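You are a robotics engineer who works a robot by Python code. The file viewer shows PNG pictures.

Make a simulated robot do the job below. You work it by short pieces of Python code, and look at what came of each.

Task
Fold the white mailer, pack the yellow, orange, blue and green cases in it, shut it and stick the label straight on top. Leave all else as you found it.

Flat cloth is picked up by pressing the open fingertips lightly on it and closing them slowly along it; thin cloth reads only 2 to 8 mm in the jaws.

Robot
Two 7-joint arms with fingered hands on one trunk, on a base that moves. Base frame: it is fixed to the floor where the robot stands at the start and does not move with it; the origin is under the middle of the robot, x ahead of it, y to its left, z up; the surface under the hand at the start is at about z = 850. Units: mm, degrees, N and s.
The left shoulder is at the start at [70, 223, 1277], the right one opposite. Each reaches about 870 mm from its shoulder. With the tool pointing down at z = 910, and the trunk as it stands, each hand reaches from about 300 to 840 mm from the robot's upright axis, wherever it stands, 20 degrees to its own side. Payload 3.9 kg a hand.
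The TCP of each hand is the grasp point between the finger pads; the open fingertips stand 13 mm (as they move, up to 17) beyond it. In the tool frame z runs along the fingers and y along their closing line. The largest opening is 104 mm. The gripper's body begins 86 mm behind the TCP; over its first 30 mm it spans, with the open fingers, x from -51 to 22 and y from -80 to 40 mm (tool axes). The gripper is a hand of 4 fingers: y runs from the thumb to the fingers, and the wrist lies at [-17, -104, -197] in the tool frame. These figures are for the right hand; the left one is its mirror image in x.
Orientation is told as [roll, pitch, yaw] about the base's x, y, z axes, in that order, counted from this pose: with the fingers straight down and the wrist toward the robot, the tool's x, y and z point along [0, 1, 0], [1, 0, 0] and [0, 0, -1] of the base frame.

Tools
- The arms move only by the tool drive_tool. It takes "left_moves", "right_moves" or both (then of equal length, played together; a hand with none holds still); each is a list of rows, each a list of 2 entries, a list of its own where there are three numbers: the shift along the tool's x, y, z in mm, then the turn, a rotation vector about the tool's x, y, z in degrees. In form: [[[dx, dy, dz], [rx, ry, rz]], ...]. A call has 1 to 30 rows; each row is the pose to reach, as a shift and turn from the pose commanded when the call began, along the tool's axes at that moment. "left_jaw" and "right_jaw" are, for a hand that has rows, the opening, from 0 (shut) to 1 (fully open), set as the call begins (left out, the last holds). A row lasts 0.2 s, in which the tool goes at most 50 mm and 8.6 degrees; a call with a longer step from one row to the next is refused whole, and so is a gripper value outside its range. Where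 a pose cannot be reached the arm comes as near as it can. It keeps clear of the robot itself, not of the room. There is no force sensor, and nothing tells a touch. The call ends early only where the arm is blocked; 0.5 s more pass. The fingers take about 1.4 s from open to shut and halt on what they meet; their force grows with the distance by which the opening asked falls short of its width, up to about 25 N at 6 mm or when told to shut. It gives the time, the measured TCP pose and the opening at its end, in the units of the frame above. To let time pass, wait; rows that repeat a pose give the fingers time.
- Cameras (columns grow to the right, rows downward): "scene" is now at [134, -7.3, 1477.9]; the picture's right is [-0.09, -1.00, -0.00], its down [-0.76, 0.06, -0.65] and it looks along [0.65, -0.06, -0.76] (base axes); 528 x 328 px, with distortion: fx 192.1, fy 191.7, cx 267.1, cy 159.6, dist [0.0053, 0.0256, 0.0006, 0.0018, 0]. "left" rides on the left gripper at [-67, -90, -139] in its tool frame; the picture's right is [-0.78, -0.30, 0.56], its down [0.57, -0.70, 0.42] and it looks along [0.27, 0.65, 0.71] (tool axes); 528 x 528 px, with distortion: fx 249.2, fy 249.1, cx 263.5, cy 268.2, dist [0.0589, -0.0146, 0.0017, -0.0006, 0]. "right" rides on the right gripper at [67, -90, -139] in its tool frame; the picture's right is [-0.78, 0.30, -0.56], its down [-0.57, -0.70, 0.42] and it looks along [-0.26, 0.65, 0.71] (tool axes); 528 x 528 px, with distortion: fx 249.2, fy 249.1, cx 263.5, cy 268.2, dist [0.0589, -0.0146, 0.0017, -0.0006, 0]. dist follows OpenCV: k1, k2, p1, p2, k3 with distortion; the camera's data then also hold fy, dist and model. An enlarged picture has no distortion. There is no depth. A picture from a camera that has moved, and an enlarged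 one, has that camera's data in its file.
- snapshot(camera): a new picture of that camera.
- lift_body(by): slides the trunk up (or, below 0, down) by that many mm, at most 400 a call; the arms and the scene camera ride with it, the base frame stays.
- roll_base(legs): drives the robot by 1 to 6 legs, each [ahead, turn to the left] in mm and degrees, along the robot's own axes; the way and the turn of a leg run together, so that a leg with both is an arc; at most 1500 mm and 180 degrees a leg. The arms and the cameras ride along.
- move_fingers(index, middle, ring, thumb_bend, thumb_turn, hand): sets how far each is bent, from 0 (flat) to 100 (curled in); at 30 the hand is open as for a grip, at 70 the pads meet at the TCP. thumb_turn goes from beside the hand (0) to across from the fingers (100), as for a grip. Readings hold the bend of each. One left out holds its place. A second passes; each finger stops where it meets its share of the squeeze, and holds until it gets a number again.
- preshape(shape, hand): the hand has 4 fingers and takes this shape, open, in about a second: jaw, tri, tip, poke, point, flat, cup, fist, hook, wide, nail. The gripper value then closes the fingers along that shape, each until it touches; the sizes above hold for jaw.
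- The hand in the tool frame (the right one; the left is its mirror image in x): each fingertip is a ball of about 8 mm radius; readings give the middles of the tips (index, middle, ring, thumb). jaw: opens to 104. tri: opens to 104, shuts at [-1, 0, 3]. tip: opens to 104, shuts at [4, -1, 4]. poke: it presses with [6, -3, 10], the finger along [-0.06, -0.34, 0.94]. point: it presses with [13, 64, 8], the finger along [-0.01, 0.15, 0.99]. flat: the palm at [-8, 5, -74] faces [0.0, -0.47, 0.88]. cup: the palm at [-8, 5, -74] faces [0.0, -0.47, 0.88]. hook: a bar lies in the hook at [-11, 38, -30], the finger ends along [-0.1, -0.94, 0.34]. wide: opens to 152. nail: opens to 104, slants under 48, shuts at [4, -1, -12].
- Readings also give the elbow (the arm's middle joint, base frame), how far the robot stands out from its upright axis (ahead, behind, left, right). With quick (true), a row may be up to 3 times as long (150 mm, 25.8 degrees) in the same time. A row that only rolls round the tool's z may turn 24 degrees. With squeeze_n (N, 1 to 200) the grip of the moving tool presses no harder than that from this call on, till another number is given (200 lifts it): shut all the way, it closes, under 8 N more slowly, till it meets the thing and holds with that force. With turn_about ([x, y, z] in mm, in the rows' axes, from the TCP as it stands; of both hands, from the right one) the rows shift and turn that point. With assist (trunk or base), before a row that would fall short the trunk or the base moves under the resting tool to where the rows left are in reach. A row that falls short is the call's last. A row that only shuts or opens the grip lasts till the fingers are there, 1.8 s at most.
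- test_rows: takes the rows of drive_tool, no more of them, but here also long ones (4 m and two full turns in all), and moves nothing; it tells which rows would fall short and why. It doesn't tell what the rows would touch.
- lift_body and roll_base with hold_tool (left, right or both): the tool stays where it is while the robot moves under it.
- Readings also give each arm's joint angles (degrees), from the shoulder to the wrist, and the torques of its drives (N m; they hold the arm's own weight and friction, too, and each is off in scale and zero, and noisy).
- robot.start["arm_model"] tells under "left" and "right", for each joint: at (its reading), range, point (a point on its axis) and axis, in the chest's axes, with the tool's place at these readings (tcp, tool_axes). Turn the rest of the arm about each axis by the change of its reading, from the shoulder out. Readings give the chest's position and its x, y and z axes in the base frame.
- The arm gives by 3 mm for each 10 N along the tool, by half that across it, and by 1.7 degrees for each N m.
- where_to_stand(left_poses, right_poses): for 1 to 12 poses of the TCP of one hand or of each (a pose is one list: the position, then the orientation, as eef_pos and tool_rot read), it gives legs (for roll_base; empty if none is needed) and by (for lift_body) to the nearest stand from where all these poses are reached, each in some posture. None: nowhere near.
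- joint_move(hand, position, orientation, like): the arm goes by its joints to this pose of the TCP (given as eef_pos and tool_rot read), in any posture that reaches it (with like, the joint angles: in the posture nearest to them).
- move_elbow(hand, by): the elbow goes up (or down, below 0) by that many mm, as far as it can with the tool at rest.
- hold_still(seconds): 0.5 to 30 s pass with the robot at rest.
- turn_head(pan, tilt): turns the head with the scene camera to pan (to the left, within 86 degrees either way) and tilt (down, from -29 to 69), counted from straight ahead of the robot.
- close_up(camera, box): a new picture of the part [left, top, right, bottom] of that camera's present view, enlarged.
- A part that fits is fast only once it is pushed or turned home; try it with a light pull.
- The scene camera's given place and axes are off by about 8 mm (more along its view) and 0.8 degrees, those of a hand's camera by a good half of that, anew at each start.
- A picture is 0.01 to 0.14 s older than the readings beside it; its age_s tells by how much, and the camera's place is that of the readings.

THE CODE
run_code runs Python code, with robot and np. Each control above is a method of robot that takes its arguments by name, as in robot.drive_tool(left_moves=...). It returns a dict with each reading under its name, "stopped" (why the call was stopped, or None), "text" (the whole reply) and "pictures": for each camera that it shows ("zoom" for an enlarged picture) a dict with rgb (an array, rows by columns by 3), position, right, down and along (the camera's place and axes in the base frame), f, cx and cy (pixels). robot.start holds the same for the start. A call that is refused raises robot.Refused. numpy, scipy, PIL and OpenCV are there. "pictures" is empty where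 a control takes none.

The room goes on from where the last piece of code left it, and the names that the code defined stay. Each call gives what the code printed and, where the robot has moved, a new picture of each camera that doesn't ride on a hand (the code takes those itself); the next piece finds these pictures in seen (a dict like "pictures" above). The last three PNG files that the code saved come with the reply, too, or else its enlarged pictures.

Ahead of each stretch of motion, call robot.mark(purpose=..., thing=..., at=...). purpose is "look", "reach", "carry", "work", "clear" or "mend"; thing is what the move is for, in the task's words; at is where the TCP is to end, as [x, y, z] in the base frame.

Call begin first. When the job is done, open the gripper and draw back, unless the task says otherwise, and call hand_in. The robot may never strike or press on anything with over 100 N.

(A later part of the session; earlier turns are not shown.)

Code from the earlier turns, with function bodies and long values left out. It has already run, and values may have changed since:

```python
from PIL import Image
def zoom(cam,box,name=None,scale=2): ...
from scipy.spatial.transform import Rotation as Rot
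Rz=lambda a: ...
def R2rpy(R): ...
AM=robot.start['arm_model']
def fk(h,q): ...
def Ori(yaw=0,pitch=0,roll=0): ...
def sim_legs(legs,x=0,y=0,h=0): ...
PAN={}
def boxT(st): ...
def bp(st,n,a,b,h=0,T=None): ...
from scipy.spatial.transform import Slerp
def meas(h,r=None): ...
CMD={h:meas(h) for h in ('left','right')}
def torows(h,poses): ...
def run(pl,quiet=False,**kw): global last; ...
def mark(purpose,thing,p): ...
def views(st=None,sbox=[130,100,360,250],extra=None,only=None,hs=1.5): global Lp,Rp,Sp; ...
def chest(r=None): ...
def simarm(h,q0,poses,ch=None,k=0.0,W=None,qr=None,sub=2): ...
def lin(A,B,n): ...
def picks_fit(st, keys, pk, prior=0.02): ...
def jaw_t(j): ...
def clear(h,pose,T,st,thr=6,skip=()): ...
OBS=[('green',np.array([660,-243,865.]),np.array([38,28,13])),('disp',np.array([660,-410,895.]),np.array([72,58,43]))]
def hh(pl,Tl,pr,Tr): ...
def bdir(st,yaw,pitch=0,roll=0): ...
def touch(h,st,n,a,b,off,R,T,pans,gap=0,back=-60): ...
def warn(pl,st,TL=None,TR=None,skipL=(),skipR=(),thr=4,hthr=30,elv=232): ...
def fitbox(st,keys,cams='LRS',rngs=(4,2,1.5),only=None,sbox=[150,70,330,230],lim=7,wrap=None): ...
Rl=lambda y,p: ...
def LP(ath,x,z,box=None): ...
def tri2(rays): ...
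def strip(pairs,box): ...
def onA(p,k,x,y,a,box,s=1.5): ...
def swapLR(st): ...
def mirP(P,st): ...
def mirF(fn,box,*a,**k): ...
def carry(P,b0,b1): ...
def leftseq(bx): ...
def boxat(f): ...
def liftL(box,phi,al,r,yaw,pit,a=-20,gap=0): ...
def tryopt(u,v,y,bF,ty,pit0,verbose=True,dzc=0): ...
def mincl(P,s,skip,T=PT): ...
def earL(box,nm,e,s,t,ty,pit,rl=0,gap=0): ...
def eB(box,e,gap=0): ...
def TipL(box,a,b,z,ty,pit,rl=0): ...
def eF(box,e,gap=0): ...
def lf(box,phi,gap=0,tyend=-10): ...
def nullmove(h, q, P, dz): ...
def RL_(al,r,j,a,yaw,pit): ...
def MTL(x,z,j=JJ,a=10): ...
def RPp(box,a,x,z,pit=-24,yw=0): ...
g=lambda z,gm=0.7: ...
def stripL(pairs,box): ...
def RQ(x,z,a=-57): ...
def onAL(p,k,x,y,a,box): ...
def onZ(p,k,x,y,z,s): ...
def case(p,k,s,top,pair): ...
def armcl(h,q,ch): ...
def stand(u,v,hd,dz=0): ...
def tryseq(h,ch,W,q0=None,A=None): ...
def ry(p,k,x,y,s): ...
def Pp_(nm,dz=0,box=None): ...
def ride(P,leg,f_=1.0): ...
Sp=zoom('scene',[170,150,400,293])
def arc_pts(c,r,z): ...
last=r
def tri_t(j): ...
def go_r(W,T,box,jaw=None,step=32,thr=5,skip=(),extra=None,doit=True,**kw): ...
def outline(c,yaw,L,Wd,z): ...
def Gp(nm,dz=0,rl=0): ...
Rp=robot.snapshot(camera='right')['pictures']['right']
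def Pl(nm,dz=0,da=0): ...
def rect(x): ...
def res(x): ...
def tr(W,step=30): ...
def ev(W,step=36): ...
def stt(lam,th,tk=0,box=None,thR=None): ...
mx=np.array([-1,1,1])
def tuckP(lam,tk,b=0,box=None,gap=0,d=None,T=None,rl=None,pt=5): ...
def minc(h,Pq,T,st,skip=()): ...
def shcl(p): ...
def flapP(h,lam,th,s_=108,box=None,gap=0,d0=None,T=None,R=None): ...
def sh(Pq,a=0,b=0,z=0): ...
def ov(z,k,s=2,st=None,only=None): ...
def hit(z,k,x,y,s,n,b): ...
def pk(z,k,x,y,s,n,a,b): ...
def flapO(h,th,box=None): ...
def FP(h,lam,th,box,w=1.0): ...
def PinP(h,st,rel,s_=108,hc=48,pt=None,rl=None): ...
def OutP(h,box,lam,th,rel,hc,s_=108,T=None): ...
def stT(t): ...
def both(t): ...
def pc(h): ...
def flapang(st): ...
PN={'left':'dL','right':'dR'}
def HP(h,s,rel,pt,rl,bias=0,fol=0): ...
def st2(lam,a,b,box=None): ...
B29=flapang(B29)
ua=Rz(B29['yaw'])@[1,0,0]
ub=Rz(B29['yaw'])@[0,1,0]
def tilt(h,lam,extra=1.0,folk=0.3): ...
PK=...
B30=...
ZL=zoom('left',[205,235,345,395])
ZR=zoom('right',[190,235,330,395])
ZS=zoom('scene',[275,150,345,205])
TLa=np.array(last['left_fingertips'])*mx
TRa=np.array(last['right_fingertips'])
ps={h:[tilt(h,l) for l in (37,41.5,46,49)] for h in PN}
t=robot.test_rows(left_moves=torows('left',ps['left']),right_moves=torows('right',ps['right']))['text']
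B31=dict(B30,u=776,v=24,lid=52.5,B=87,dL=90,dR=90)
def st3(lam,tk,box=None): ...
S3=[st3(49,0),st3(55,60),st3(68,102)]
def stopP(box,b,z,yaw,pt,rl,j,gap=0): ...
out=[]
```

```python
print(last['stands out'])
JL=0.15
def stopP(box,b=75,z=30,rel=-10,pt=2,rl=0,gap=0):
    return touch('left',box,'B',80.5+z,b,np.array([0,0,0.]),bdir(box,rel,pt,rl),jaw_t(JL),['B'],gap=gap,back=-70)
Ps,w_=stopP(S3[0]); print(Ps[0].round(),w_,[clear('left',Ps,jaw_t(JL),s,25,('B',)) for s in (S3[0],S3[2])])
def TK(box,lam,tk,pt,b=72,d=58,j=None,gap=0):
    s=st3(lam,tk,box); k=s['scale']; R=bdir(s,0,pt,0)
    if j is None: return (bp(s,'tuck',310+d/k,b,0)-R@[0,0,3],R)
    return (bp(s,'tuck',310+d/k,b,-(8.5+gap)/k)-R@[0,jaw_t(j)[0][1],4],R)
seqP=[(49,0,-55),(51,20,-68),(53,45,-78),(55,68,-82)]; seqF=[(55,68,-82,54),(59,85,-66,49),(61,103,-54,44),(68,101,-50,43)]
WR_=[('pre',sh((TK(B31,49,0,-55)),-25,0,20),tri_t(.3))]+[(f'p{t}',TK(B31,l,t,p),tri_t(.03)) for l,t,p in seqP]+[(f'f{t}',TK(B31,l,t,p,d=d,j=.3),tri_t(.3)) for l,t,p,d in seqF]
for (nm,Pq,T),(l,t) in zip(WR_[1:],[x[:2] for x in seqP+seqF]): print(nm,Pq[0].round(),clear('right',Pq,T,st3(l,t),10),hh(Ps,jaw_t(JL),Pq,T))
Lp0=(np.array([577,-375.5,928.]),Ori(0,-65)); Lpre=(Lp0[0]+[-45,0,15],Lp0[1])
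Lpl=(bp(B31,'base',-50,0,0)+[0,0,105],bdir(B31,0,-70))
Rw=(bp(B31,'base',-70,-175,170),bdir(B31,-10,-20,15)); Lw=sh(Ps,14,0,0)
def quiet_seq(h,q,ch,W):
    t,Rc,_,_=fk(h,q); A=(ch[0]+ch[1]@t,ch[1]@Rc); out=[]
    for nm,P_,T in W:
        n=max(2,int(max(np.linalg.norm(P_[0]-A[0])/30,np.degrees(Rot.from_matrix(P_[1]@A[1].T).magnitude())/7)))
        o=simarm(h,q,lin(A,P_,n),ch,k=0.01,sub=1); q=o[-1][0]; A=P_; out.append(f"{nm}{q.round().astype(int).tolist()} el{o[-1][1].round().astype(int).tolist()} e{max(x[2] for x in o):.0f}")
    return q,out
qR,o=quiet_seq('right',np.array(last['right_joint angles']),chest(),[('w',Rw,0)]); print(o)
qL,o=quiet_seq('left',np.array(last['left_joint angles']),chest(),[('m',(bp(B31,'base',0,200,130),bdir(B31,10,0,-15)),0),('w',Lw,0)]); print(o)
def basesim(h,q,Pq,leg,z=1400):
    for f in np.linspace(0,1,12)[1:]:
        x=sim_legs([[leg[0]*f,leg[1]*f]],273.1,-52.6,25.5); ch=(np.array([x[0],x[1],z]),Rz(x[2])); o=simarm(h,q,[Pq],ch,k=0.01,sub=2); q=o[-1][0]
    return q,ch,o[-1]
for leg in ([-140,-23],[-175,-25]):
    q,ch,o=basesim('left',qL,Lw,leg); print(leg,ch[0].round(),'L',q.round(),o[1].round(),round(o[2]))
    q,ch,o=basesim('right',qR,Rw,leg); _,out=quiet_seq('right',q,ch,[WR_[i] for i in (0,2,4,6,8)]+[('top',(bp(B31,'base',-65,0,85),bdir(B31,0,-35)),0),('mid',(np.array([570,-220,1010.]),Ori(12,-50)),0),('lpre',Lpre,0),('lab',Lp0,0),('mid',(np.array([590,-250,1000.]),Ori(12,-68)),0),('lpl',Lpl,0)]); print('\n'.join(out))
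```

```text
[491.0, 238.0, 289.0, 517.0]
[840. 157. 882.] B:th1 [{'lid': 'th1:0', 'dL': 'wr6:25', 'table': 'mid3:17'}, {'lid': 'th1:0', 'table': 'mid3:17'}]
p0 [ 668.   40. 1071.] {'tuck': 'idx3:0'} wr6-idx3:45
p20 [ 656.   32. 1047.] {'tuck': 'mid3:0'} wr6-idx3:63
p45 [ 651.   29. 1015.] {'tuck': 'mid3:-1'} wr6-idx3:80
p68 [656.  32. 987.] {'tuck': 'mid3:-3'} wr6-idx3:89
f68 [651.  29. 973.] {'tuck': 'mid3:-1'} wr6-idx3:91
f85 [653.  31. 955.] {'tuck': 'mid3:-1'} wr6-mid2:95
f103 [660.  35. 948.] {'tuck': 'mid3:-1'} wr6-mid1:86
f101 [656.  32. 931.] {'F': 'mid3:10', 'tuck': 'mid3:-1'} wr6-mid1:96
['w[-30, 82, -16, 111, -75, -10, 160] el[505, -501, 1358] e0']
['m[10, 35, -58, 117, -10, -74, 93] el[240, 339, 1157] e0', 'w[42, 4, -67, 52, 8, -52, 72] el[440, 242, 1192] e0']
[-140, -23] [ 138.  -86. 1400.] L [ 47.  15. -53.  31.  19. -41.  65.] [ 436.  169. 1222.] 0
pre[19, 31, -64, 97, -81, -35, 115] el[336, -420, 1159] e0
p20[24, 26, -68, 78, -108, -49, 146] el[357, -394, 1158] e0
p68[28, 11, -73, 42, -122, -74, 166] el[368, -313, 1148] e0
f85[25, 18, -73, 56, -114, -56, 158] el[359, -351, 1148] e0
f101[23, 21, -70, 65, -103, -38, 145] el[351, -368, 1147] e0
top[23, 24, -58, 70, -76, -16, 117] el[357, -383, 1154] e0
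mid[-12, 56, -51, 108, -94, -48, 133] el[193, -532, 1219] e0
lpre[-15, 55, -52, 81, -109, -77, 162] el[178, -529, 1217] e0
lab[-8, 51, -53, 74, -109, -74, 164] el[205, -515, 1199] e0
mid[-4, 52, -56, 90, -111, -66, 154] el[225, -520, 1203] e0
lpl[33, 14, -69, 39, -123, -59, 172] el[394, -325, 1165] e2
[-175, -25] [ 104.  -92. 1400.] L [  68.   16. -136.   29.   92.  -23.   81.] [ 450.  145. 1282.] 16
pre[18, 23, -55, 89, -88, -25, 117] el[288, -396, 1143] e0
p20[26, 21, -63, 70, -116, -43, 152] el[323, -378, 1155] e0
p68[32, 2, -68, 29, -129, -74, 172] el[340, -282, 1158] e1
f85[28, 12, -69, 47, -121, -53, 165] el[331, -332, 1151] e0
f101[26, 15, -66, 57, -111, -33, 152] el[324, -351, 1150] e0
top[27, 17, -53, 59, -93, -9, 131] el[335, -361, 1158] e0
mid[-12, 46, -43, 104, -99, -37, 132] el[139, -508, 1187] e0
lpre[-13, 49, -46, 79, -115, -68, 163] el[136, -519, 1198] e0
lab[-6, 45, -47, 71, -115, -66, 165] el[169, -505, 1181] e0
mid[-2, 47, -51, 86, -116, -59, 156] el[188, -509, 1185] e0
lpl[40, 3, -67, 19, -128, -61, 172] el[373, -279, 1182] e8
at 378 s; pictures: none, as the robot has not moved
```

```python
import inspect,time
print(B31); print({k:(v['poly'] if len(v['poly'])<9 else len(v['poly'])) for k,v in PAN.items()})
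print(last['text'])
views(st3(49,0))
```

```text
{'u': 776, 'v': 24, 'z': np.float64(854.5892214097111), 'yaw': np.float64(33.25279087152146), 'scale': np.float64(1.0132851488030334), 'F': np.float64(91.19109175864517), 'B': 87, 'lid': 52.5, 'dR': 90, 'dL': 90, 'eBL': 90, 'eBR': 90, 'eFR': 90, 'oR': 90, 'sR': 85, 'iR': 95, 'tuck': np.float64(-1.002974976452895), 'oL': 90, 'sL': 87, 'iL': 93, 'eFL': 90}
{'base': array([[ -80.5, -123.3,    0. ],
       [  80. , -123.3,    0. ],
       [  80. ,  123.3,    0. ],
       [ -80.5,  123.3,    0. ]]), 'F': 9, 'B': array([[  80. ,  121. ,    0. ],
       [ 153.5,  121. ,    0. ],
       [ 153.5, -121. ,    0. ],
       [  80. , -121. ,    0. ]]), 'lid': array([[ 153.5,  113. ,    0. ],
       [ 310.5,  113. ,    0. ],
       [ 310.5, -113. ,    0. ],
       [ 153.5, -113. ,    0. ]]), 'tuck': 10, 'eFL': array([[ -83. ,  120.7,    0. ],
       [ -83. ,  194. ,    0. ],
       [ -87. ,  197.4,    0. ],
       [-136.6,  197.4,    0. ],
       [-148.8,  172.5,    0. ],
       [-152. ,  120.7,    0. ]]), 'eBL': array([[ 83. , 120.7,   0. ],
       [ 83. , 194. ,   0. ],
       [ 87. , 197.4,   0. ],
       [136.6, 197.4,   0. ],
       [148.8, 172.5,   0. ],
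       [152. , 120.7,   0. ]]), 'oL': array([[-81.8, 123.3,   0. ],
       [-81.8, 198.5,   0. ],
       [ 81.8, 198.5,   0. ],
       [ 81.8, 123.3,   0. ]]), 'sL': array([[-77.5, 198. ,   0. ],
       [-77.5, 204.3,   0. ],
       [ 77.5, 204.3,   0. ],
       [ 77.5, 198. ,   0. ]]), 'iL': 12, 'dL': 10, 'eFR': array([[ -83. , -120.7,    0. ],
       [ -83. , -194. ,    0. ],
       [ -87. , -197.4,    0. ],
       [-136.6, -197.4,    0. ],
       [-148.8, -172.5,    0. ],
       [-152. , -120.7,    0. ]]), 'eBR': array([[  83. , -120.7,    0. ],
       [  83. , -194. ,    0. ],
       [  87. , -197.4,    0. ],
       [ 136.6, -197.4,    0. ],
       [ 148.8, -172.5,    0. ],
       [ 152. , -120.7,    0. ]]), 'oR': array([[ -81.8, -123.3,    0. ],
       [ -81.8, -198.5,    0. ],
       [  81.8, -198.5,    0. ],
       [  81.8, -123.3,    0. ]]), 'sR': array([[ -77.5, -198. ,    0. ],
       [ -77.5, -204.3,    0. ],
       [  77.5, -204.3,    0. ],
       [  77.5, -198. ,    0. ]]), 'iR': 12, 'dR': 10}
time: 377.9
left_eef_pos: [685.9, -117.5, 961.3]
left_tool_rot: [-48.8, -4.9, 75.2]
left_gripper_width: 0.3
left_shape: jaw
left_bend: [62.0, 71.0, 72.0, 69.0, 100.0]
left_fingertips: [[-8.0, 15.7, 6.1], [11.0, 5.0, 3.7], [29.5, 0.0, -0.8], [-1.3, -7.9, 1.9]]
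left_joint angles: [4.3, 4.3, -69.9, 81.2, -56.0, -88.3, 160.3]
left_joint torques: [6.04, -9.91, -1.69, 8.87, -0.98, 2.14, -0.42]
left_elbow: [322.1, 97.9, 1112.3]
right_eef_pos: [738.7, -318.5, 959.2]
right_tool_rot: [47.5, -1.9, -48.7]
right_gripper_width: 5.1
right_shape: tri
right_bend: [64.0, 71.0, 100.0, 69.0, 100.0]
right_fingertips: [[7.9, 14.2, 4.5], [-10.8, 10.0, 0.8], [-29.6, -4.0, -64.5], [0.7, -8.8, 3.2]]
right_joint angles: [-15.6, 51.6, -41.7, 108.8, -45.0, -47.4, 160.4]
right_joint torques: [3.38, 4.34, 1.93, 7.54, -1.19, 1.86, -0.27]
right_elbow: [323.5, -563.3, 1210.2]
left joints allow a turn about the tool's z of: [250.0, -30.0]
right joints allow a turn about the tool's z of: [140.0, -30.0]
trunk travel left (down, up): [-853.0, 87.0]
robot x, y, heading: [244.9, -131.8, 8.1]
stands out: [491.0, 238.0, 289.0, 517.0]
chest position: [243.4, -130.3, 1400.7]
chest axes: [[0.9903, 0.1391, 0.0011], [-0.1391, 0.9903, -0.0001], [-0.0011, 0.0, 1.0]]
head pan, tilt: [0.0, 55.1]
at 378 s; pictures: a.png, b.png
```

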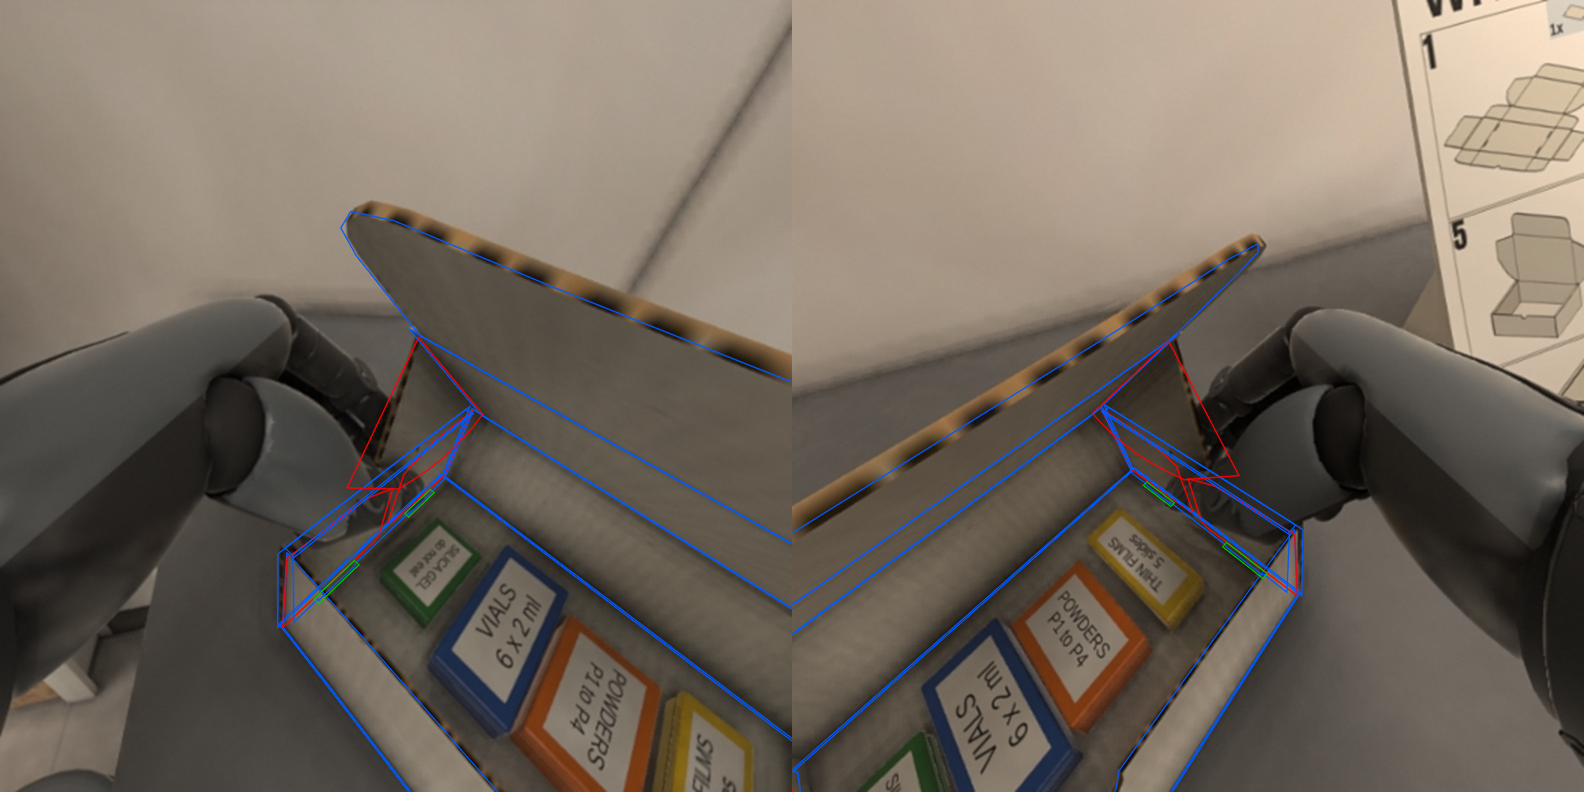

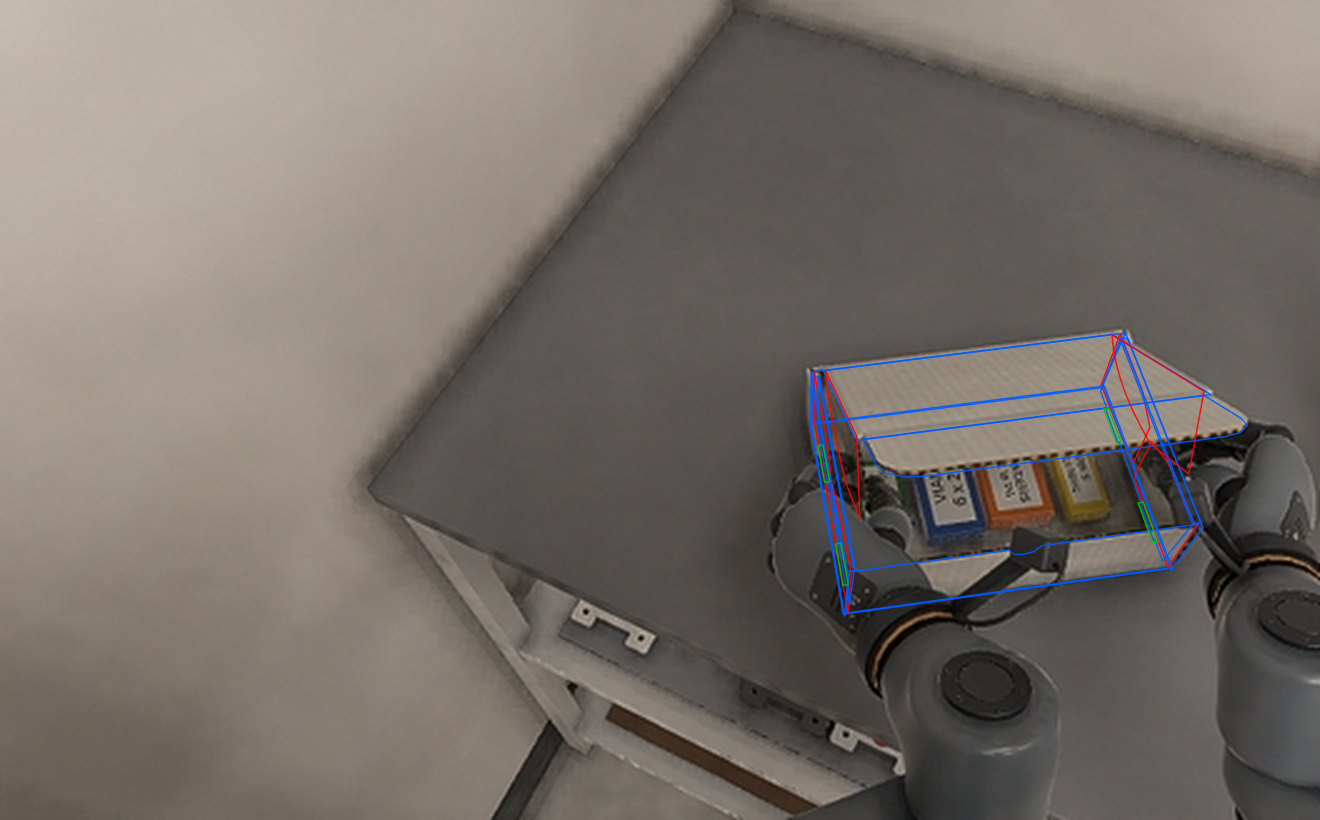

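```python
print(PAN['dL']['poly'][:,:2].tolist()); print(PAN['tuck']['poly'][:,:2].tolist()); print(PAN['F']['poly'][:,:2].tolist())
def loc(P,box=None):
    box=box or B31; d=np.array(P)-[box['u'],box['v'],0]; return np.array([d@ua,d@ub,d[2]]) if d.ndim==1 else np.c_[d@ua,d@ub,d[:,2]]
for lam in (15,25,35,45,49,55,61,70):
    s=st3(lam,0); P=np.array([bp(s,'dL',p[0],p[1]) for p in PAN['dL']['poly']]); print(lam,loc(P)[:,[0,2]].round().astype(int).tolist())
s=st3(49,0); print('inner wall',loc(np.array([bp(s,'iL',p[0],p[1]) for p in PAN['iL']['poly']])).round().tolist())
print('flap b',loc(bp(s,'dL',200,150)))
for h in ('left','right'):
    p,R=meas(h); print(h,loc(p).round(1),'CMD',loc(CMD[h][0]).round(1),'wrist',loc(p+R@np.array([17 if h=='left' else -17,-104,-197])).round()); print(loc(np.array([p+R@np.array(t) for t in last[h+'_fingertips']])).round())
```

```text
[[156.5, 112.5], [158.5, 123.0], [163.0, 133.0], [170.0, 143.0], [180.0, 153.0], [192.0, 162.0], [206.0, 170.0], [222.3, 177.9], [282.2, 177.9], [304.0, 113.0]]
[[310.0, 108.5], [357.0, 108.5], [368.0, 105.5], [376.5, 97.0], [379.5, 86.0], [379.5, -86.0], [376.5, -97.0], [368.0, -105.5], [357.0, -108.5], [310.0, -108.5]]
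[[-80.5, 121.0], [-154.2, 121.0], [-154.2, 11.5], [-146.0, 7.0], [-143.5, 0.0], [-146.0, -7.0], [-154.2, -11.5], [-154.2, -121.0], [-80.5, -121.0]]
15 [[84, 931], [73, 930], [62, 932], [51, 936], [38, 943], [26, 953], [15, 964], [3, 978], [-13, 1037], [45, 1075]]
25 [[84, 931], [73, 928], [62, 928], [50, 930], [36, 935], [23, 942], [10, 952], [-5, 963], [-30, 1018], [20, 1066]]
35 [[83, 931], [73, 926], [62, 924], [50, 924], [36, 927], [21, 931], [7, 938], [-9, 947], [-44, 997], [-3, 1053]]
45 [[83, 930], [74, 924], [63, 920], [51, 918], [37, 918], [22, 920], [6, 925], [-11, 931], [-54, 974], [-23, 1036]]
49 [[83, 930], [74, 923], [64, 919], [52, 916], [38, 915], [23, 916], [7, 919], [-11, 924], [-57, 964], [-31, 1028]]
55 [[82, 930], [75, 922], [65, 917], [53, 912], [39, 910], [24, 909], [8, 911], [-10, 914], [-60, 949], [-40, 1015]]
61 [[82, 930], [75, 921], [66, 915], [55, 909], [42, 905], [26, 903], [10, 903], [-8, 904], [-61, 933], [-49, 1002]]
70 [[82, 929], [76, 920], [69, 912], [59, 905], [46, 899], [31, 894], [15, 892], [-3, 890], [-60, 910], [-59, 980]]
inner wall [[-79.0, 119.0, 930.0], [-76.0, 119.0, 856.0], [-59.0, 119.0, 856.0], [-58.0, 119.0, 853.0], [-28.0, 119.0, 853.0], [-27.0, 119.0, 856.0], [27.0, 119.0, 856.0], [28.0, 119.0, 853.0], [58.0, 119.0, 853.0], [59.0, 119.0, 856.0], [76.0, 119.0, 856.0], [78.0, 119.0, 930.0]]
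flap b [ 24.39385767 113.20067279 930.38741547]
left [-34.5 105.  961.3] CMD [-33.2 103.1 959.4] wrist [-230.   88. 1069.]
[[-18. 113. 965.]
 [-35. 112. 951.]
 [-51. 117. 940.]
 [-36.  97. 960.]]
right [ -38.4 -102.8  959.2] CMD [-34.6 -99.5 956.7] wrist [-226.  -73. 1076.]
[[ -25. -112.  962.]
 [ -40. -115.  951.]
 [-101. -128.  981.]
 [ -40.  -94.  957.]]
at 378 s; pictures: none, as the robot has not moved
```

```python
print(Lp0[0],R2rpy(Lp0[1]),Lpre[0],R2rpy(Lpre[1])); print(OBS); print(seqP,seqF,JL)
for h in ('left','right'): print(h,AM[h]['range'])
t0=time.time(); S_,nm=stopP(B31); print(loc(S_[0]),nm,time.time()-t0)
t0=time.time(); o=simarm('left',last['left_joint angles'],lin(CMD['left'],S_,20),k=0.01,sub=1); print(o[-1],time.time()-t0)
t0=time.time(); print(minc('left',S_,jaw_t(.15),st3(49,0)),time.time()-t0)
```

```text
[ 577.  -375.5  928. ] [  0. -65.   0.] [ 532.  -375.5  943. ] [  0. -65.   0.]
[('disp', array([ 653., -375.,  890.]), array([65, 66, 39]))]
[(49, 0, -55), (51, 20, -68), (53, 45, -78), (55, 68, -82)] [(55, 68, -82, 54), (59, 85, -66, 49), (61, 103, -54, 44), (68, 101, -50, 43)] 0.15
left [[-66.0, 170.0], [-23.0, 147.0], [-147.0, 147.0], [2.0, 144.0], [-164.0, 164.0], [-115.0, 115.0], [-172.0, 172.0]]
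right [[-66.0, 170.0], [-23.0, 147.0], [-147.0, 147.0], [2.0, 144.0], [-164.0, 164.0], [-115.0, 115.0], [-172.0, 172.0]]
[125.73864736  76.08245949 882.38211426] B:th1 0.004511356353759766
(array([ 38.15196052,   3.8363323 , -62.49417445,  55.1332853 ,   2.94639825, -54.29607456,  69.56200388]), array([ 425.81858024,  237.5942445 , 1179.26063312]), np.float64(1.5291690340344082e-06)) 0.061502933502197266
(np.float64(0.1), 'B:th1') 0.004114389419555664
at 378 s; pictures: none, as the robot has not moved
```

```python
def seqsim(h,q,ch,W,st=40):
    t,Rc,_,_=fk(h,q); A=(ch[0]+ch[1]@t,ch[1]@Rc); out=[]
    for P_ in W:
        n=max(2,int(max(np.linalg.norm(P_[0]-A[0])/st,np.degrees(Rot.from_matrix(P_[1]@A[1].T).magnitude())/8)))
        o=simarm(h,q,lin(A,P_,n),ch,k=0.01,sub=1); q=o[-1][0]; A=P_; out.append((q,o[-1][1],max(x[2] for x in o)))
    return out
def torso(P_,ch,h='right'):
    w=P_[0]+P_[1]@np.array([-17 if h=='right' else 17,-104,-197.]); return (ch[1].T@(w-ch[0]))[:2].round()
def lidtop(a,b,pt,rel=0,h=8,box=None):
    box=box or B31; return (np.array([box['u'],box['v'],931.+h])+a*ua+b*ub,bdir(box,rel,pt,0))
qR=np.array(last['right_joint angles']); qL=np.array(last['left_joint angles'])
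def rseq(b):
    W=[TK(B31,l,t,p,b=b) for l,t,p in seqP]+[TK(B31,l,t,p,b=b,d=d,j=.3) for l,t,p,d in seqF[1:]]
    return W+[lidtop(-60,0,-30),Lpre,Lp0,lidtop(-48,0,-70)]
for leg,dz,b in [([-140,-23],0,50),([-140,-23],-100,50),([-140,-23],-200,50),([-140,-10],-100,50),([-160,0],-100,50),([-160,0],-200,50)]:
    x=sim_legs([leg],273.1,-52.5,25.5); ch=(np.array([x[0],x[1],1401+dz]),Rz(x[2])); W=rseq(b); o=seqsim('right',qR,ch,W)
    print(leg,dz,x.round())
    for i in (0,3,5,7,8,10): print('   ',i,o[i][0].round().astype(int).tolist(),o[i][1].round().astype(int).tolist(),round(o[i][2]),torso(W[i],ch))
    o=seqsim('left',qL,ch,[S_]); print('   L',o[0][0].round(),o[0][1].round(),round(o[0][2]))
```

```text
[-140, -23] 0 [138. -86.   2.]
    0 [24, 31, -64, 89, -85, -34, 125] [358, -415, 1168] 0 [365. -44.]
    3 [29, 13, -74, 42, -120, -75, 168] [374, -322, 1153] 0 [362. -45.]
    5 [26, 24, -72, 65, -103, -42, 150] [366, -378, 1159] 0 [358. -48.]
    7 [28, 25, -66, 72, -52, -20, 101] [379, -384, 1168] 2 [437. -59.]
    8 [-14, 55, -54, 81, -108, -77, 162] [182, -529, 1218] 0 [ 158. -314.]
    10 [35, 8, -71, 26, -124, -64, 172] [397, -292, 1167] 5 [420. -70.]
   L [ 45.  19. -56.  40.  18. -44.  69.] [ 426.  192. 1216.] 0
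[-140, -23] -100 [138. -86.   2.]
    0 [27, 35, -62, 106, -60, -36, 100] [373, -430, 1085] 0 [365. -44.]
    3 [27, 26, -68, 73, -117, -61, 155] [371, -391, 1066] 0 [362. -45.]
    5 [20, 29, -62, 87, -91, -32, 128] [343, -413, 1060] 0 [358. -48.]
    7 [31, 33, -65, 94, -23, -33, 75] [393, -417, 1093] 0 [437. -59.]
    8 [-32, 62, -32, 104, -110, -65, 156] [123, -550, 1172] 0 [ 158. -314.]
    10 [27, 24, -58, 64, -124, -45, 165] [376, -380, 1066] 0 [420. -70.]
   L [ 42.  29. -47.  65.  19. -62.  64.] [ 414.  242. 1124.] 0
[-140, -23] -200 [138. -86.   2.]
    0 [36, 38, -61, 118, -37, -45, 83] [412, -436, 1020] 0 [365. -44.]
    3 [25, 32, -61, 93, -110, -49, 144] [365, -422, 976] 0 [362. -45.]
    5 [16, 28, -54, 104, -65, -28, 94] [323, -412, 950] 0 [358. -48.]
    7 [37, 37, -61, 109, -5, -44, 63] [415, -431, 1020] 0 [437. -59.]
    8 [-51, 63, -10, 123, -109, -54, 153] [72, -549, 1121] 0 [ 158. -314.]
    10 [23, 29, -50, 84, -116, -31, 152] [362, -410, 968] 0 [420. -70.]
   L [ 43.  31. -38.  78.  20. -76.  59.] [ 419.  255. 1038.] 0
[-140, -10] -100 [ 142. -101.   16.]
    0 [18, 45, -57, 114, -60, -44, 101] [419, -446, 1099] 0 [ 346. -109.]
    3 [18, 36, -63, 81, -112, -66, 149] [411, -405, 1070] 0 [ 343. -110.]
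    5 [13, 39, -58, 95, -85, -41, 124] [390, -430, 1071] 0 [ 338. -111.]
    7 [20, 43, -57, 103, -27, -37, 80] [425, -434, 1095] 0 [ 413. -140.]
    8 [-45, 63, -30, 105, -105, -79, 155] [191, -564, 1203] 0 [  84. -325.]
    10 [17, 34, -52, 74, -116, -49, 157] [407, -400, 1065] 0 [ 394. -147.]
   L [ 55.  10. -53.  42.  21. -54.  58.] [ 404.  185. 1150.] 0
[-160, 0] -100 [ 129. -121.   26.]
    0 [12, 53, -52, 117, -60, -50, 104] [448, -451, 1117] 0 [ 343. -155.]
    3 [13, 41, -59, 84, -108, -70, 146] [434, -407, 1077] 0 [ 339. -155.]
    5 [8, 45, -55, 98, -81, -47, 124] [420, -434, 1084] 0 [ 334. -156.]
    7 [14, 51, -51, 106, -30, -40, 87] [451, -443, 1112] 0 [ 403. -198.]
    8 [-50, 62, -31, 105, -100, -87, 154] [239, -571, 1215] 0 [  46. -323.]
    10 [12, 40, -49, 77, -110, -53, 154] [430, -407, 1074] 0 [ 383. -201.]
   L [  68.   56. -147.  116.  164.  -60.  118.] [ 218.  381. 1258.] 798
[-160, 0] -200 [ 129. -121.   26.]
    0 [20, 58, -48, 130, -40, -56, 90] [479, -453, 1050] 0 [ 343. -155.]
    3 [12, 49, -53, 103, -100, -62, 135] [441, -440, 1002] 0 [ 339. -155.]
    5 [7, 49, -49, 115, -64, -47, 104] [425, -452, 1000] 0 [ 334. -156.]
    7 [18, 58, -46, 121, -12, -50, 75] [474, -457, 1047] 0 [ 403. -198.]
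    8 [-66, 70, -12, 125, -97, -86, 151] [240, -585, 1186] 42 [  46. -323.]
    10 [8, 46, -41, 96, -99, -44, 140] [425, -440, 991] 0 [ 383. -201.]
   L [ 79.  -9. -51.  11.  36. -49.  42.] [ 397.  100. 1145.] 5
at 378 s; pictures: none, as the robot has not moved
```

```python
def fs(lam,d=86,tk=0): s=st3(lam,tk); s.update(dL=d,dR=d); return s
for h in ('left','right'):
    R=meas(h)[1]; print(h,'axes in box frame',np.array([[R[:,i]@ua,R[:,i]@ub,R[2,i]] for i in range(3)]).round(2).tolist())
for j in (0.25,0.35):
  for da,db,dz in [(0,6,4),(-10,10,8),(-25,12,10),(-45,14,12),(-60,25,15)]:
    L=sh(meas('left'),da,db,dz); R=sh(meas('right'),da,-db,dz)
    print(j,da,db,dz,clear('left',L,jaw_t(j),fs(49),12),clear('right',R,tri_t(j),fs(49),12))
```

```text
left axes in box frame [[-0.53, 0.39, -0.75], [0.51, 0.86, 0.09], [0.68, -0.33, -0.66]]
right axes in box frame [[0.6, 0.31, 0.74], [0.43, -0.9, 0.03], [0.68, 0.3, -0.68]]
0.25 0 6 4 {'dL': 'idx3:-0'} {'dR': 'idx3:-1'}
0.25 -10 10 8 {'dL': 'idx3:3'} {'dR': 'idx3:2'}
0.25 -25 12 10 {'dL': 'idx3:5'} {'dR': 'idx3:4'}
0.25 -45 14 12 {'dL': 'idx3:9'} {'dR': 'idx3:11'}
0.25 -60 25 15 {} {}
0.35 0 6 4 {'dL': 'idx3:4'} {'dR': 'idx3:3'}
0.35 -10 10 8 {'dL': 'idx3:8'} {'dR': 'idx3:7'}
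0.35 -25 12 10 {'dL': 'idx3:9'} {'dR': 'idx3:9'}
0.35 -45 14 12 {} {}
0.35 -60 25 15 {} {}
at 378 s; pictures: none, as the robot has not moved
```

```python
L0=meas('left'); R0=meas('right')
def blend(A,B,f): return (A[0]+(B[0]-A[0])*f,Slerp([0,1],Rot.from_matrix([A[1],B[1]]))(f).as_matrix())
sq=[(0,2,2),(0,5,3),(-3,8,6),(-12,11,9),(-28,13,11),(-48,15,13)]
pl={'left':[sh(L0,a,b,z) for a,b,z in sq],'right':[sh(R0,a,-b,z) for a,b,z in sq]}
print(robot.test_rows(left_moves=torows('left',pl['left']),right_moves=torows('right',pl['right']))['text'][:500])
warn(pl,fs(49),jaw_t(.35),tri_t(.35),thr=2)
```

```text
every row is in reach
left fingertips at the last pose, as now bent (base frame): [[649.0, -105.0, 977.0], [633.0, -110.0, 963.0], [617.0, -110.0, 953.0], [636.0, -125.0, 973.0]]
right fingertips at the last pose, as now bent (base frame): [[710.0, -350.0, 975.0], [697.0, -358.0, 963.0], [641.0, -386.0, 993.0], [691.0, -338.0, 969.0]]
 row 0 L {'dL': 'idx3:0'} R {'dR': 'idx3:-1'} cam-cam:41
left q [ -2.   7. -73.  89. -61. -92. 159.] el [ 233.  187. 1110.] max v 191 err 0 rows 6
right q [-27.  55. -35. 115. -51. -44. 164.] el [ 437. -465. 1238.] max v -439 err 0 rows 6
at 378 s; pictures: scene
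```

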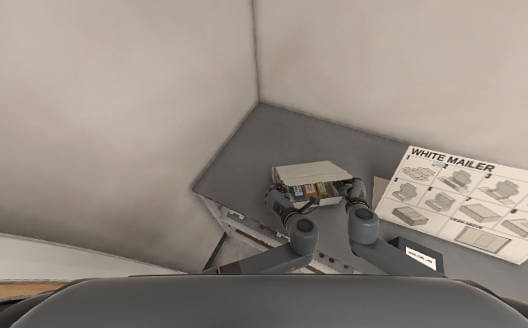

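```python
mark('clear','dust flaps of the white mailer',pl['right'][-1][0])
run(pl,left_jaw=0.35,right_jaw=0.35)
views(fs(49))
```

```text
t=380.3 stopped=None
 left: p=[641.8  77.5 974.9] rpy=[-48.7  -4.9  92.6] w=36.8 jaw bend=[55.0, 56.0, 56.0, 55.0, 100.0] q=[ -1   8 -74  89 -60 -93 160] el=[ 239.  190. 1109.]
 right: p=[ 766.7 -122.5  972.5] rpy=[ 47.4  -1.9 -31. ] w=36.9 tri bend=[55.0, 56.0, 95.0, 56.0, 100.0] q=[-34  44 -27 115 -52 -38 154] el=[ 390. -447. 1214.]
 base=[273.1 -52.6] hd=25.5 chest z=1400.4
 dev left [ 0.5 -1.8  0.6] [-0.   0.1  0. ]
 dev right [-1.5 -0.7  0.3] [-0.1  0.1  0.3]
at 380 s; pictures: scene, a.png, b.png
```

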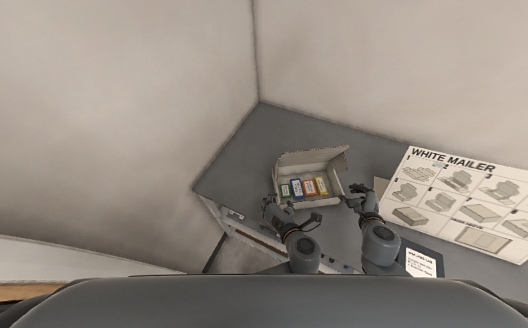

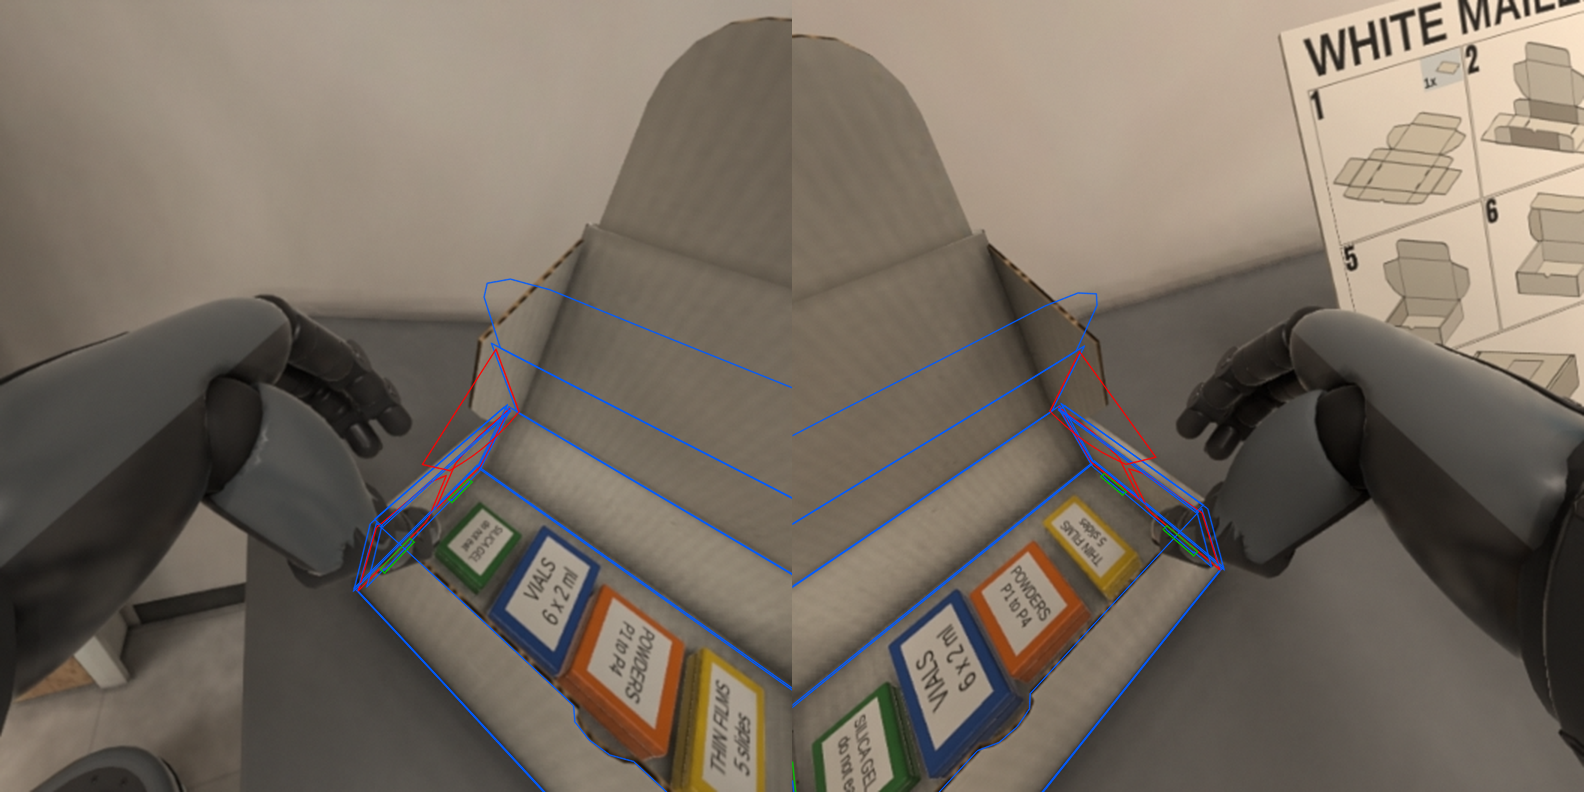

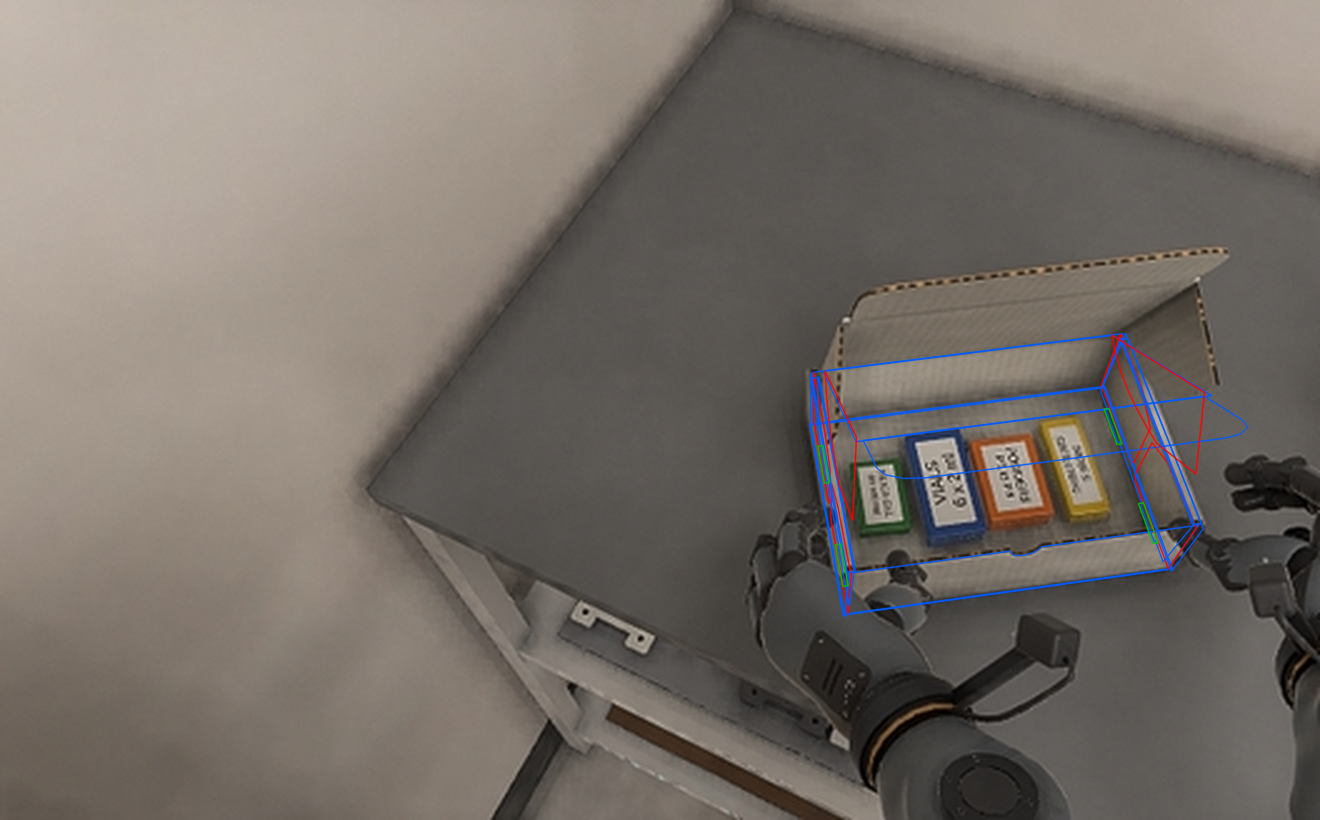

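```python
st=dict(B31,lid=22,dL=68,dR=68,tuck=0)
pks=[pk(Lp,'L',592,226,1.5,'lid',310.5,113),pk(Lp,'L',476,342,1.5,'dL',282.2,177.9),pk(Lp,'L',469,404,1.5,'dL',222.3,177.9),
     pk(Rp,'R',983-792,231,1.5,'lid',310.5,-113),pk(Rp,'R',1102-792,341,1.5,'dR',282.2,-177.9),pk(Rp,'R',1107-792,404,1.5,'dR',222.3,-177.9),
     pk(Sp,'S',1216,384,2.5,'dR',282.2,-177.9),pk(Sp,'S',1197,281,2.5,'lid',310.5,-113),pk(Sp,'S',846,320,2.5,'lid',310.5,113)]
B32=picks_fit(st,['lid','dL','dR'],pks)
zl=zoom('left',[290,170,410,310]); zr=zoom('right',[125,170,245,310])
Image.fromarray(np.hstack([ov(zl,'L',1.5),ov(zr,'R',1.5)])).save('a.png')
Image.fromarray(np.hstack([ov(zl,'L',1.5,B32),ov(zr,'R',1.5,B32)])).save('b.png')
```

```text
{'lid': 25.2, 'dL': 79.2, 'dR': 78.4} [3.4 1.1 3.2 2.  2.6 0.5 1.7 1.  3.4]
at 380 s; pictures: a.png, b.png
```

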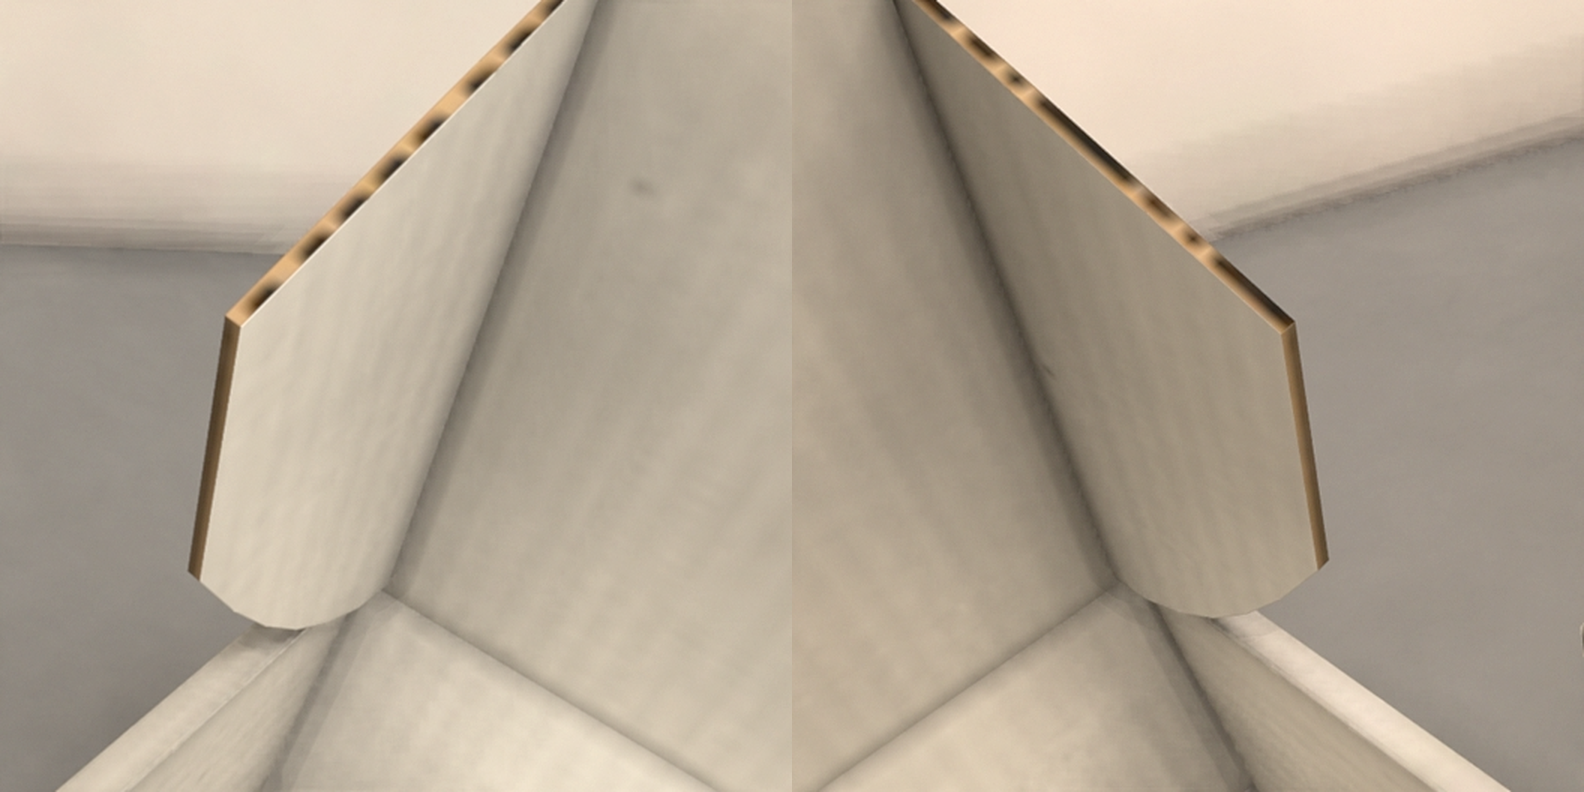

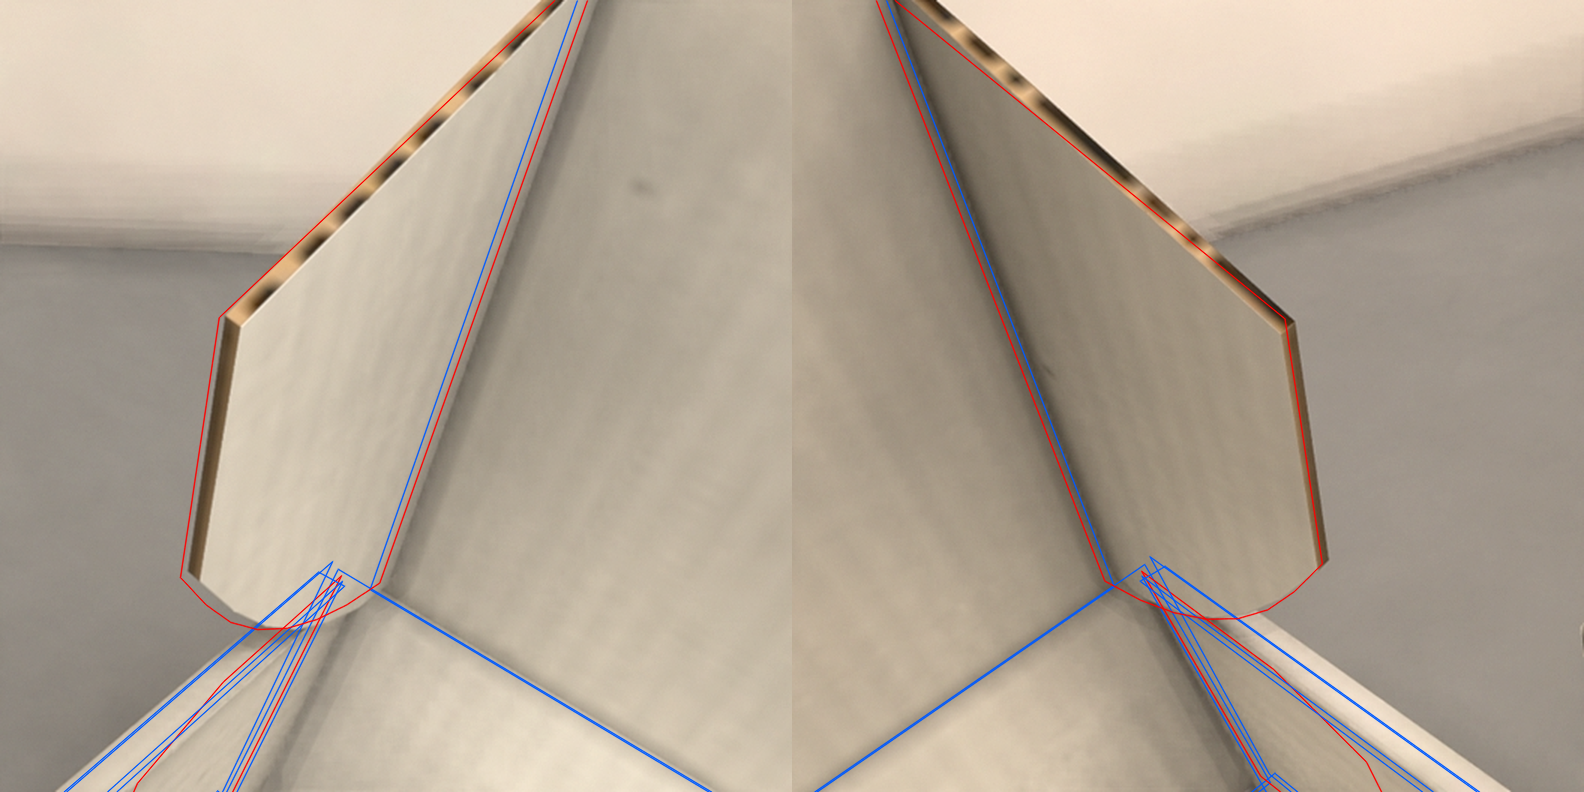

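```python
def guard(box,lam,b=70,zf=920,j=1.0,rel=0,gap=0,gl=0):
    """left hand: fingertips on B's outer face at height zf, thumb on the lid at angle lam"""
    T=jaw_t(j)*[-1,1,1]; s=st3(lam,0,box); TT=boxT(s); k=s['scale']
    def pose(pt):
        R=Ori(box['yaw'],pt,0)@Rot.from_euler('z',-rel,degrees=True).as_matrix()
        p=bp(s,'B',80+(zf-box['z'])/k,b,-(9+gap)/k,TT)-R@np.array([0,T[1][1],4.]); return p,R
    Rl,tl=TT['lid']; n=Rl[:,2]/k
    f=lambda pt:(-(pose(pt)[0]+pose(pt)[1]@T[3]-tl)@n)-9-gl
    from scipy.optimize import brentq
    pt=brentq(f,-30,80); return pose(pt),pt
for lam in (55,58,61,68,80,90):
    G,pt=guard(B31,lam); print(lam,round(pt,1),loc(G[0]).round(),loc(G[0]+G[1]@[17,-104,-197]).round(),clear('left',G,jaw_t(1),st3(lam,60),5))
qR=np.array(last['right_joint angles']); qL=np.array(last['left_joint angles'])
for leg in ([-140,-23],[-120,-23],[-120,-30]):
  for dz in (0,-75,-150):
    x=sim_legs([leg],273.1,-52.5,25.5); ch=(np.array([x[0],x[1],1401+dz]),Rz(x[2]))
    o=seqsim('left',qL,ch,[(np.array([700,200,1020.]),Ori(45,10,-10)),guard(B31,58)[0],guard(B31,90)[0]])
    print(leg,dz,x.round(),[(a[0].round().astype(int).tolist(),a[1].round().astype(int).tolist(),round(a[2])) for a in o[1:]])
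```

```text
55 39.1 [ 49.  71. 960.] [  92.   88. 1178.] {'B': 'mid3:-1', 'lid': 'th3:-1'}
58 36.4 [ 47.  71. 957.] [  80.   88. 1178.] {'B': 'mid3:-0', 'lid': 'th3:-1'}
61 33.6 [ 45.  71. 955.] [  67.   88. 1177.] {'B': 'mid3:-0', 'lid': 'th3:-1'}
68 27.3 [ 41.  71. 950.] [  39.   88. 1172.] {'B': 'mid3:-0', 'lid': 'th3:-1'}
80 16.3 [ 36.  71. 939.] [  -8.   88. 1158.] {'B': 'idx3:-2', 'lid': 'idx3:-2'}
90 7.0 [ 34.  71. 930.] [ -46.   88. 1138.] {'B': 'idx3:-4', 'lid': 'idx3:-3'}
[-140, -23] 0 [138. -86.   2.] [([52, 19, -41, 45, 47, -80, 55], [454, 188, 1251], 0), ([35, 26, -51, 73, 14, -72, 81], [386, 234, 1193], 0)]
[-140, -23] -75 [138. -86.   2.] [([50, 22, -33, 59, 43, -93, 58], [449, 208, 1177], 0), ([34, 27, -44, 84, 14, -84, 76], [386, 243, 1123], 0)]
[-140, -23] -150 [138. -86.   2.] [([52, 22, -25, 66, 40, -105, 58], [456, 206, 1111], 0), ([36, 26, -36, 91, 14, -94, 71], [395, 239, 1053], 0)]
[-120, -23] 0 [157. -81.   2.] [([46, 22, -41, 56, 46, -84, 59], [455, 214, 1234], 0), ([32, 27, -52, 79, 12, -75, 83], [392, 248, 1187], 0)]
[-120, -23] -75 [157. -81.   2.] [([46, 24, -32, 67, 42, -96, 61], [453, 225, 1162], 0), ([32, 28, -44, 89, 13, -86, 78], [393, 254, 1116], 0)]
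[-120, -23] -150 [157. -81.   2.] [([48, 23, -24, 73, 39, -107, 60], [462, 219, 1096], 0), ([33, 27, -37, 96, 13, -96, 72], [403, 248, 1046], 0)]
[-120, -30] 0 [156. -74.  -4.] [([39, 32, -37, 67, 48, -85, 64], [460, 241, 1224], 0), ([26, 35, -48, 86, 13, -76, 87], [405, 267, 1190], 0)]
[-120, -30] -75 [156. -74.  -4.] [([38, 33, -29, 77, 45, -97, 65], [460, 247, 1153], 0), ([26, 36, -41, 96, 15, -87, 81], [406, 274, 1120], 0)]
[-120, -30] -150 [156. -74.  -4.] [([40, 30, -20, 82, 42, -109, 63], [470, 236, 1083], 0), ([27, 34, -32, 103, 15, -98, 75], [414, 266, 1046], 0)]
at 380 s; pictures: none, as the robot has not moved
```

```python
zl=zoom('left',[270,320,470,520]); zr=zoom('right',[60,310,270,520])
Image.fromarray(np.hstack([ov(zl,'L',1.5,B32),ov(zr,'R',1.5,B32)])).save('a.png')
zs=zoom('scene',[265,160,345,210]); Image.fromarray(ov(zs,'S',2.5,B32)).save('b.png')
```

```text
at 380 s; pictures: a.png, b.png
```

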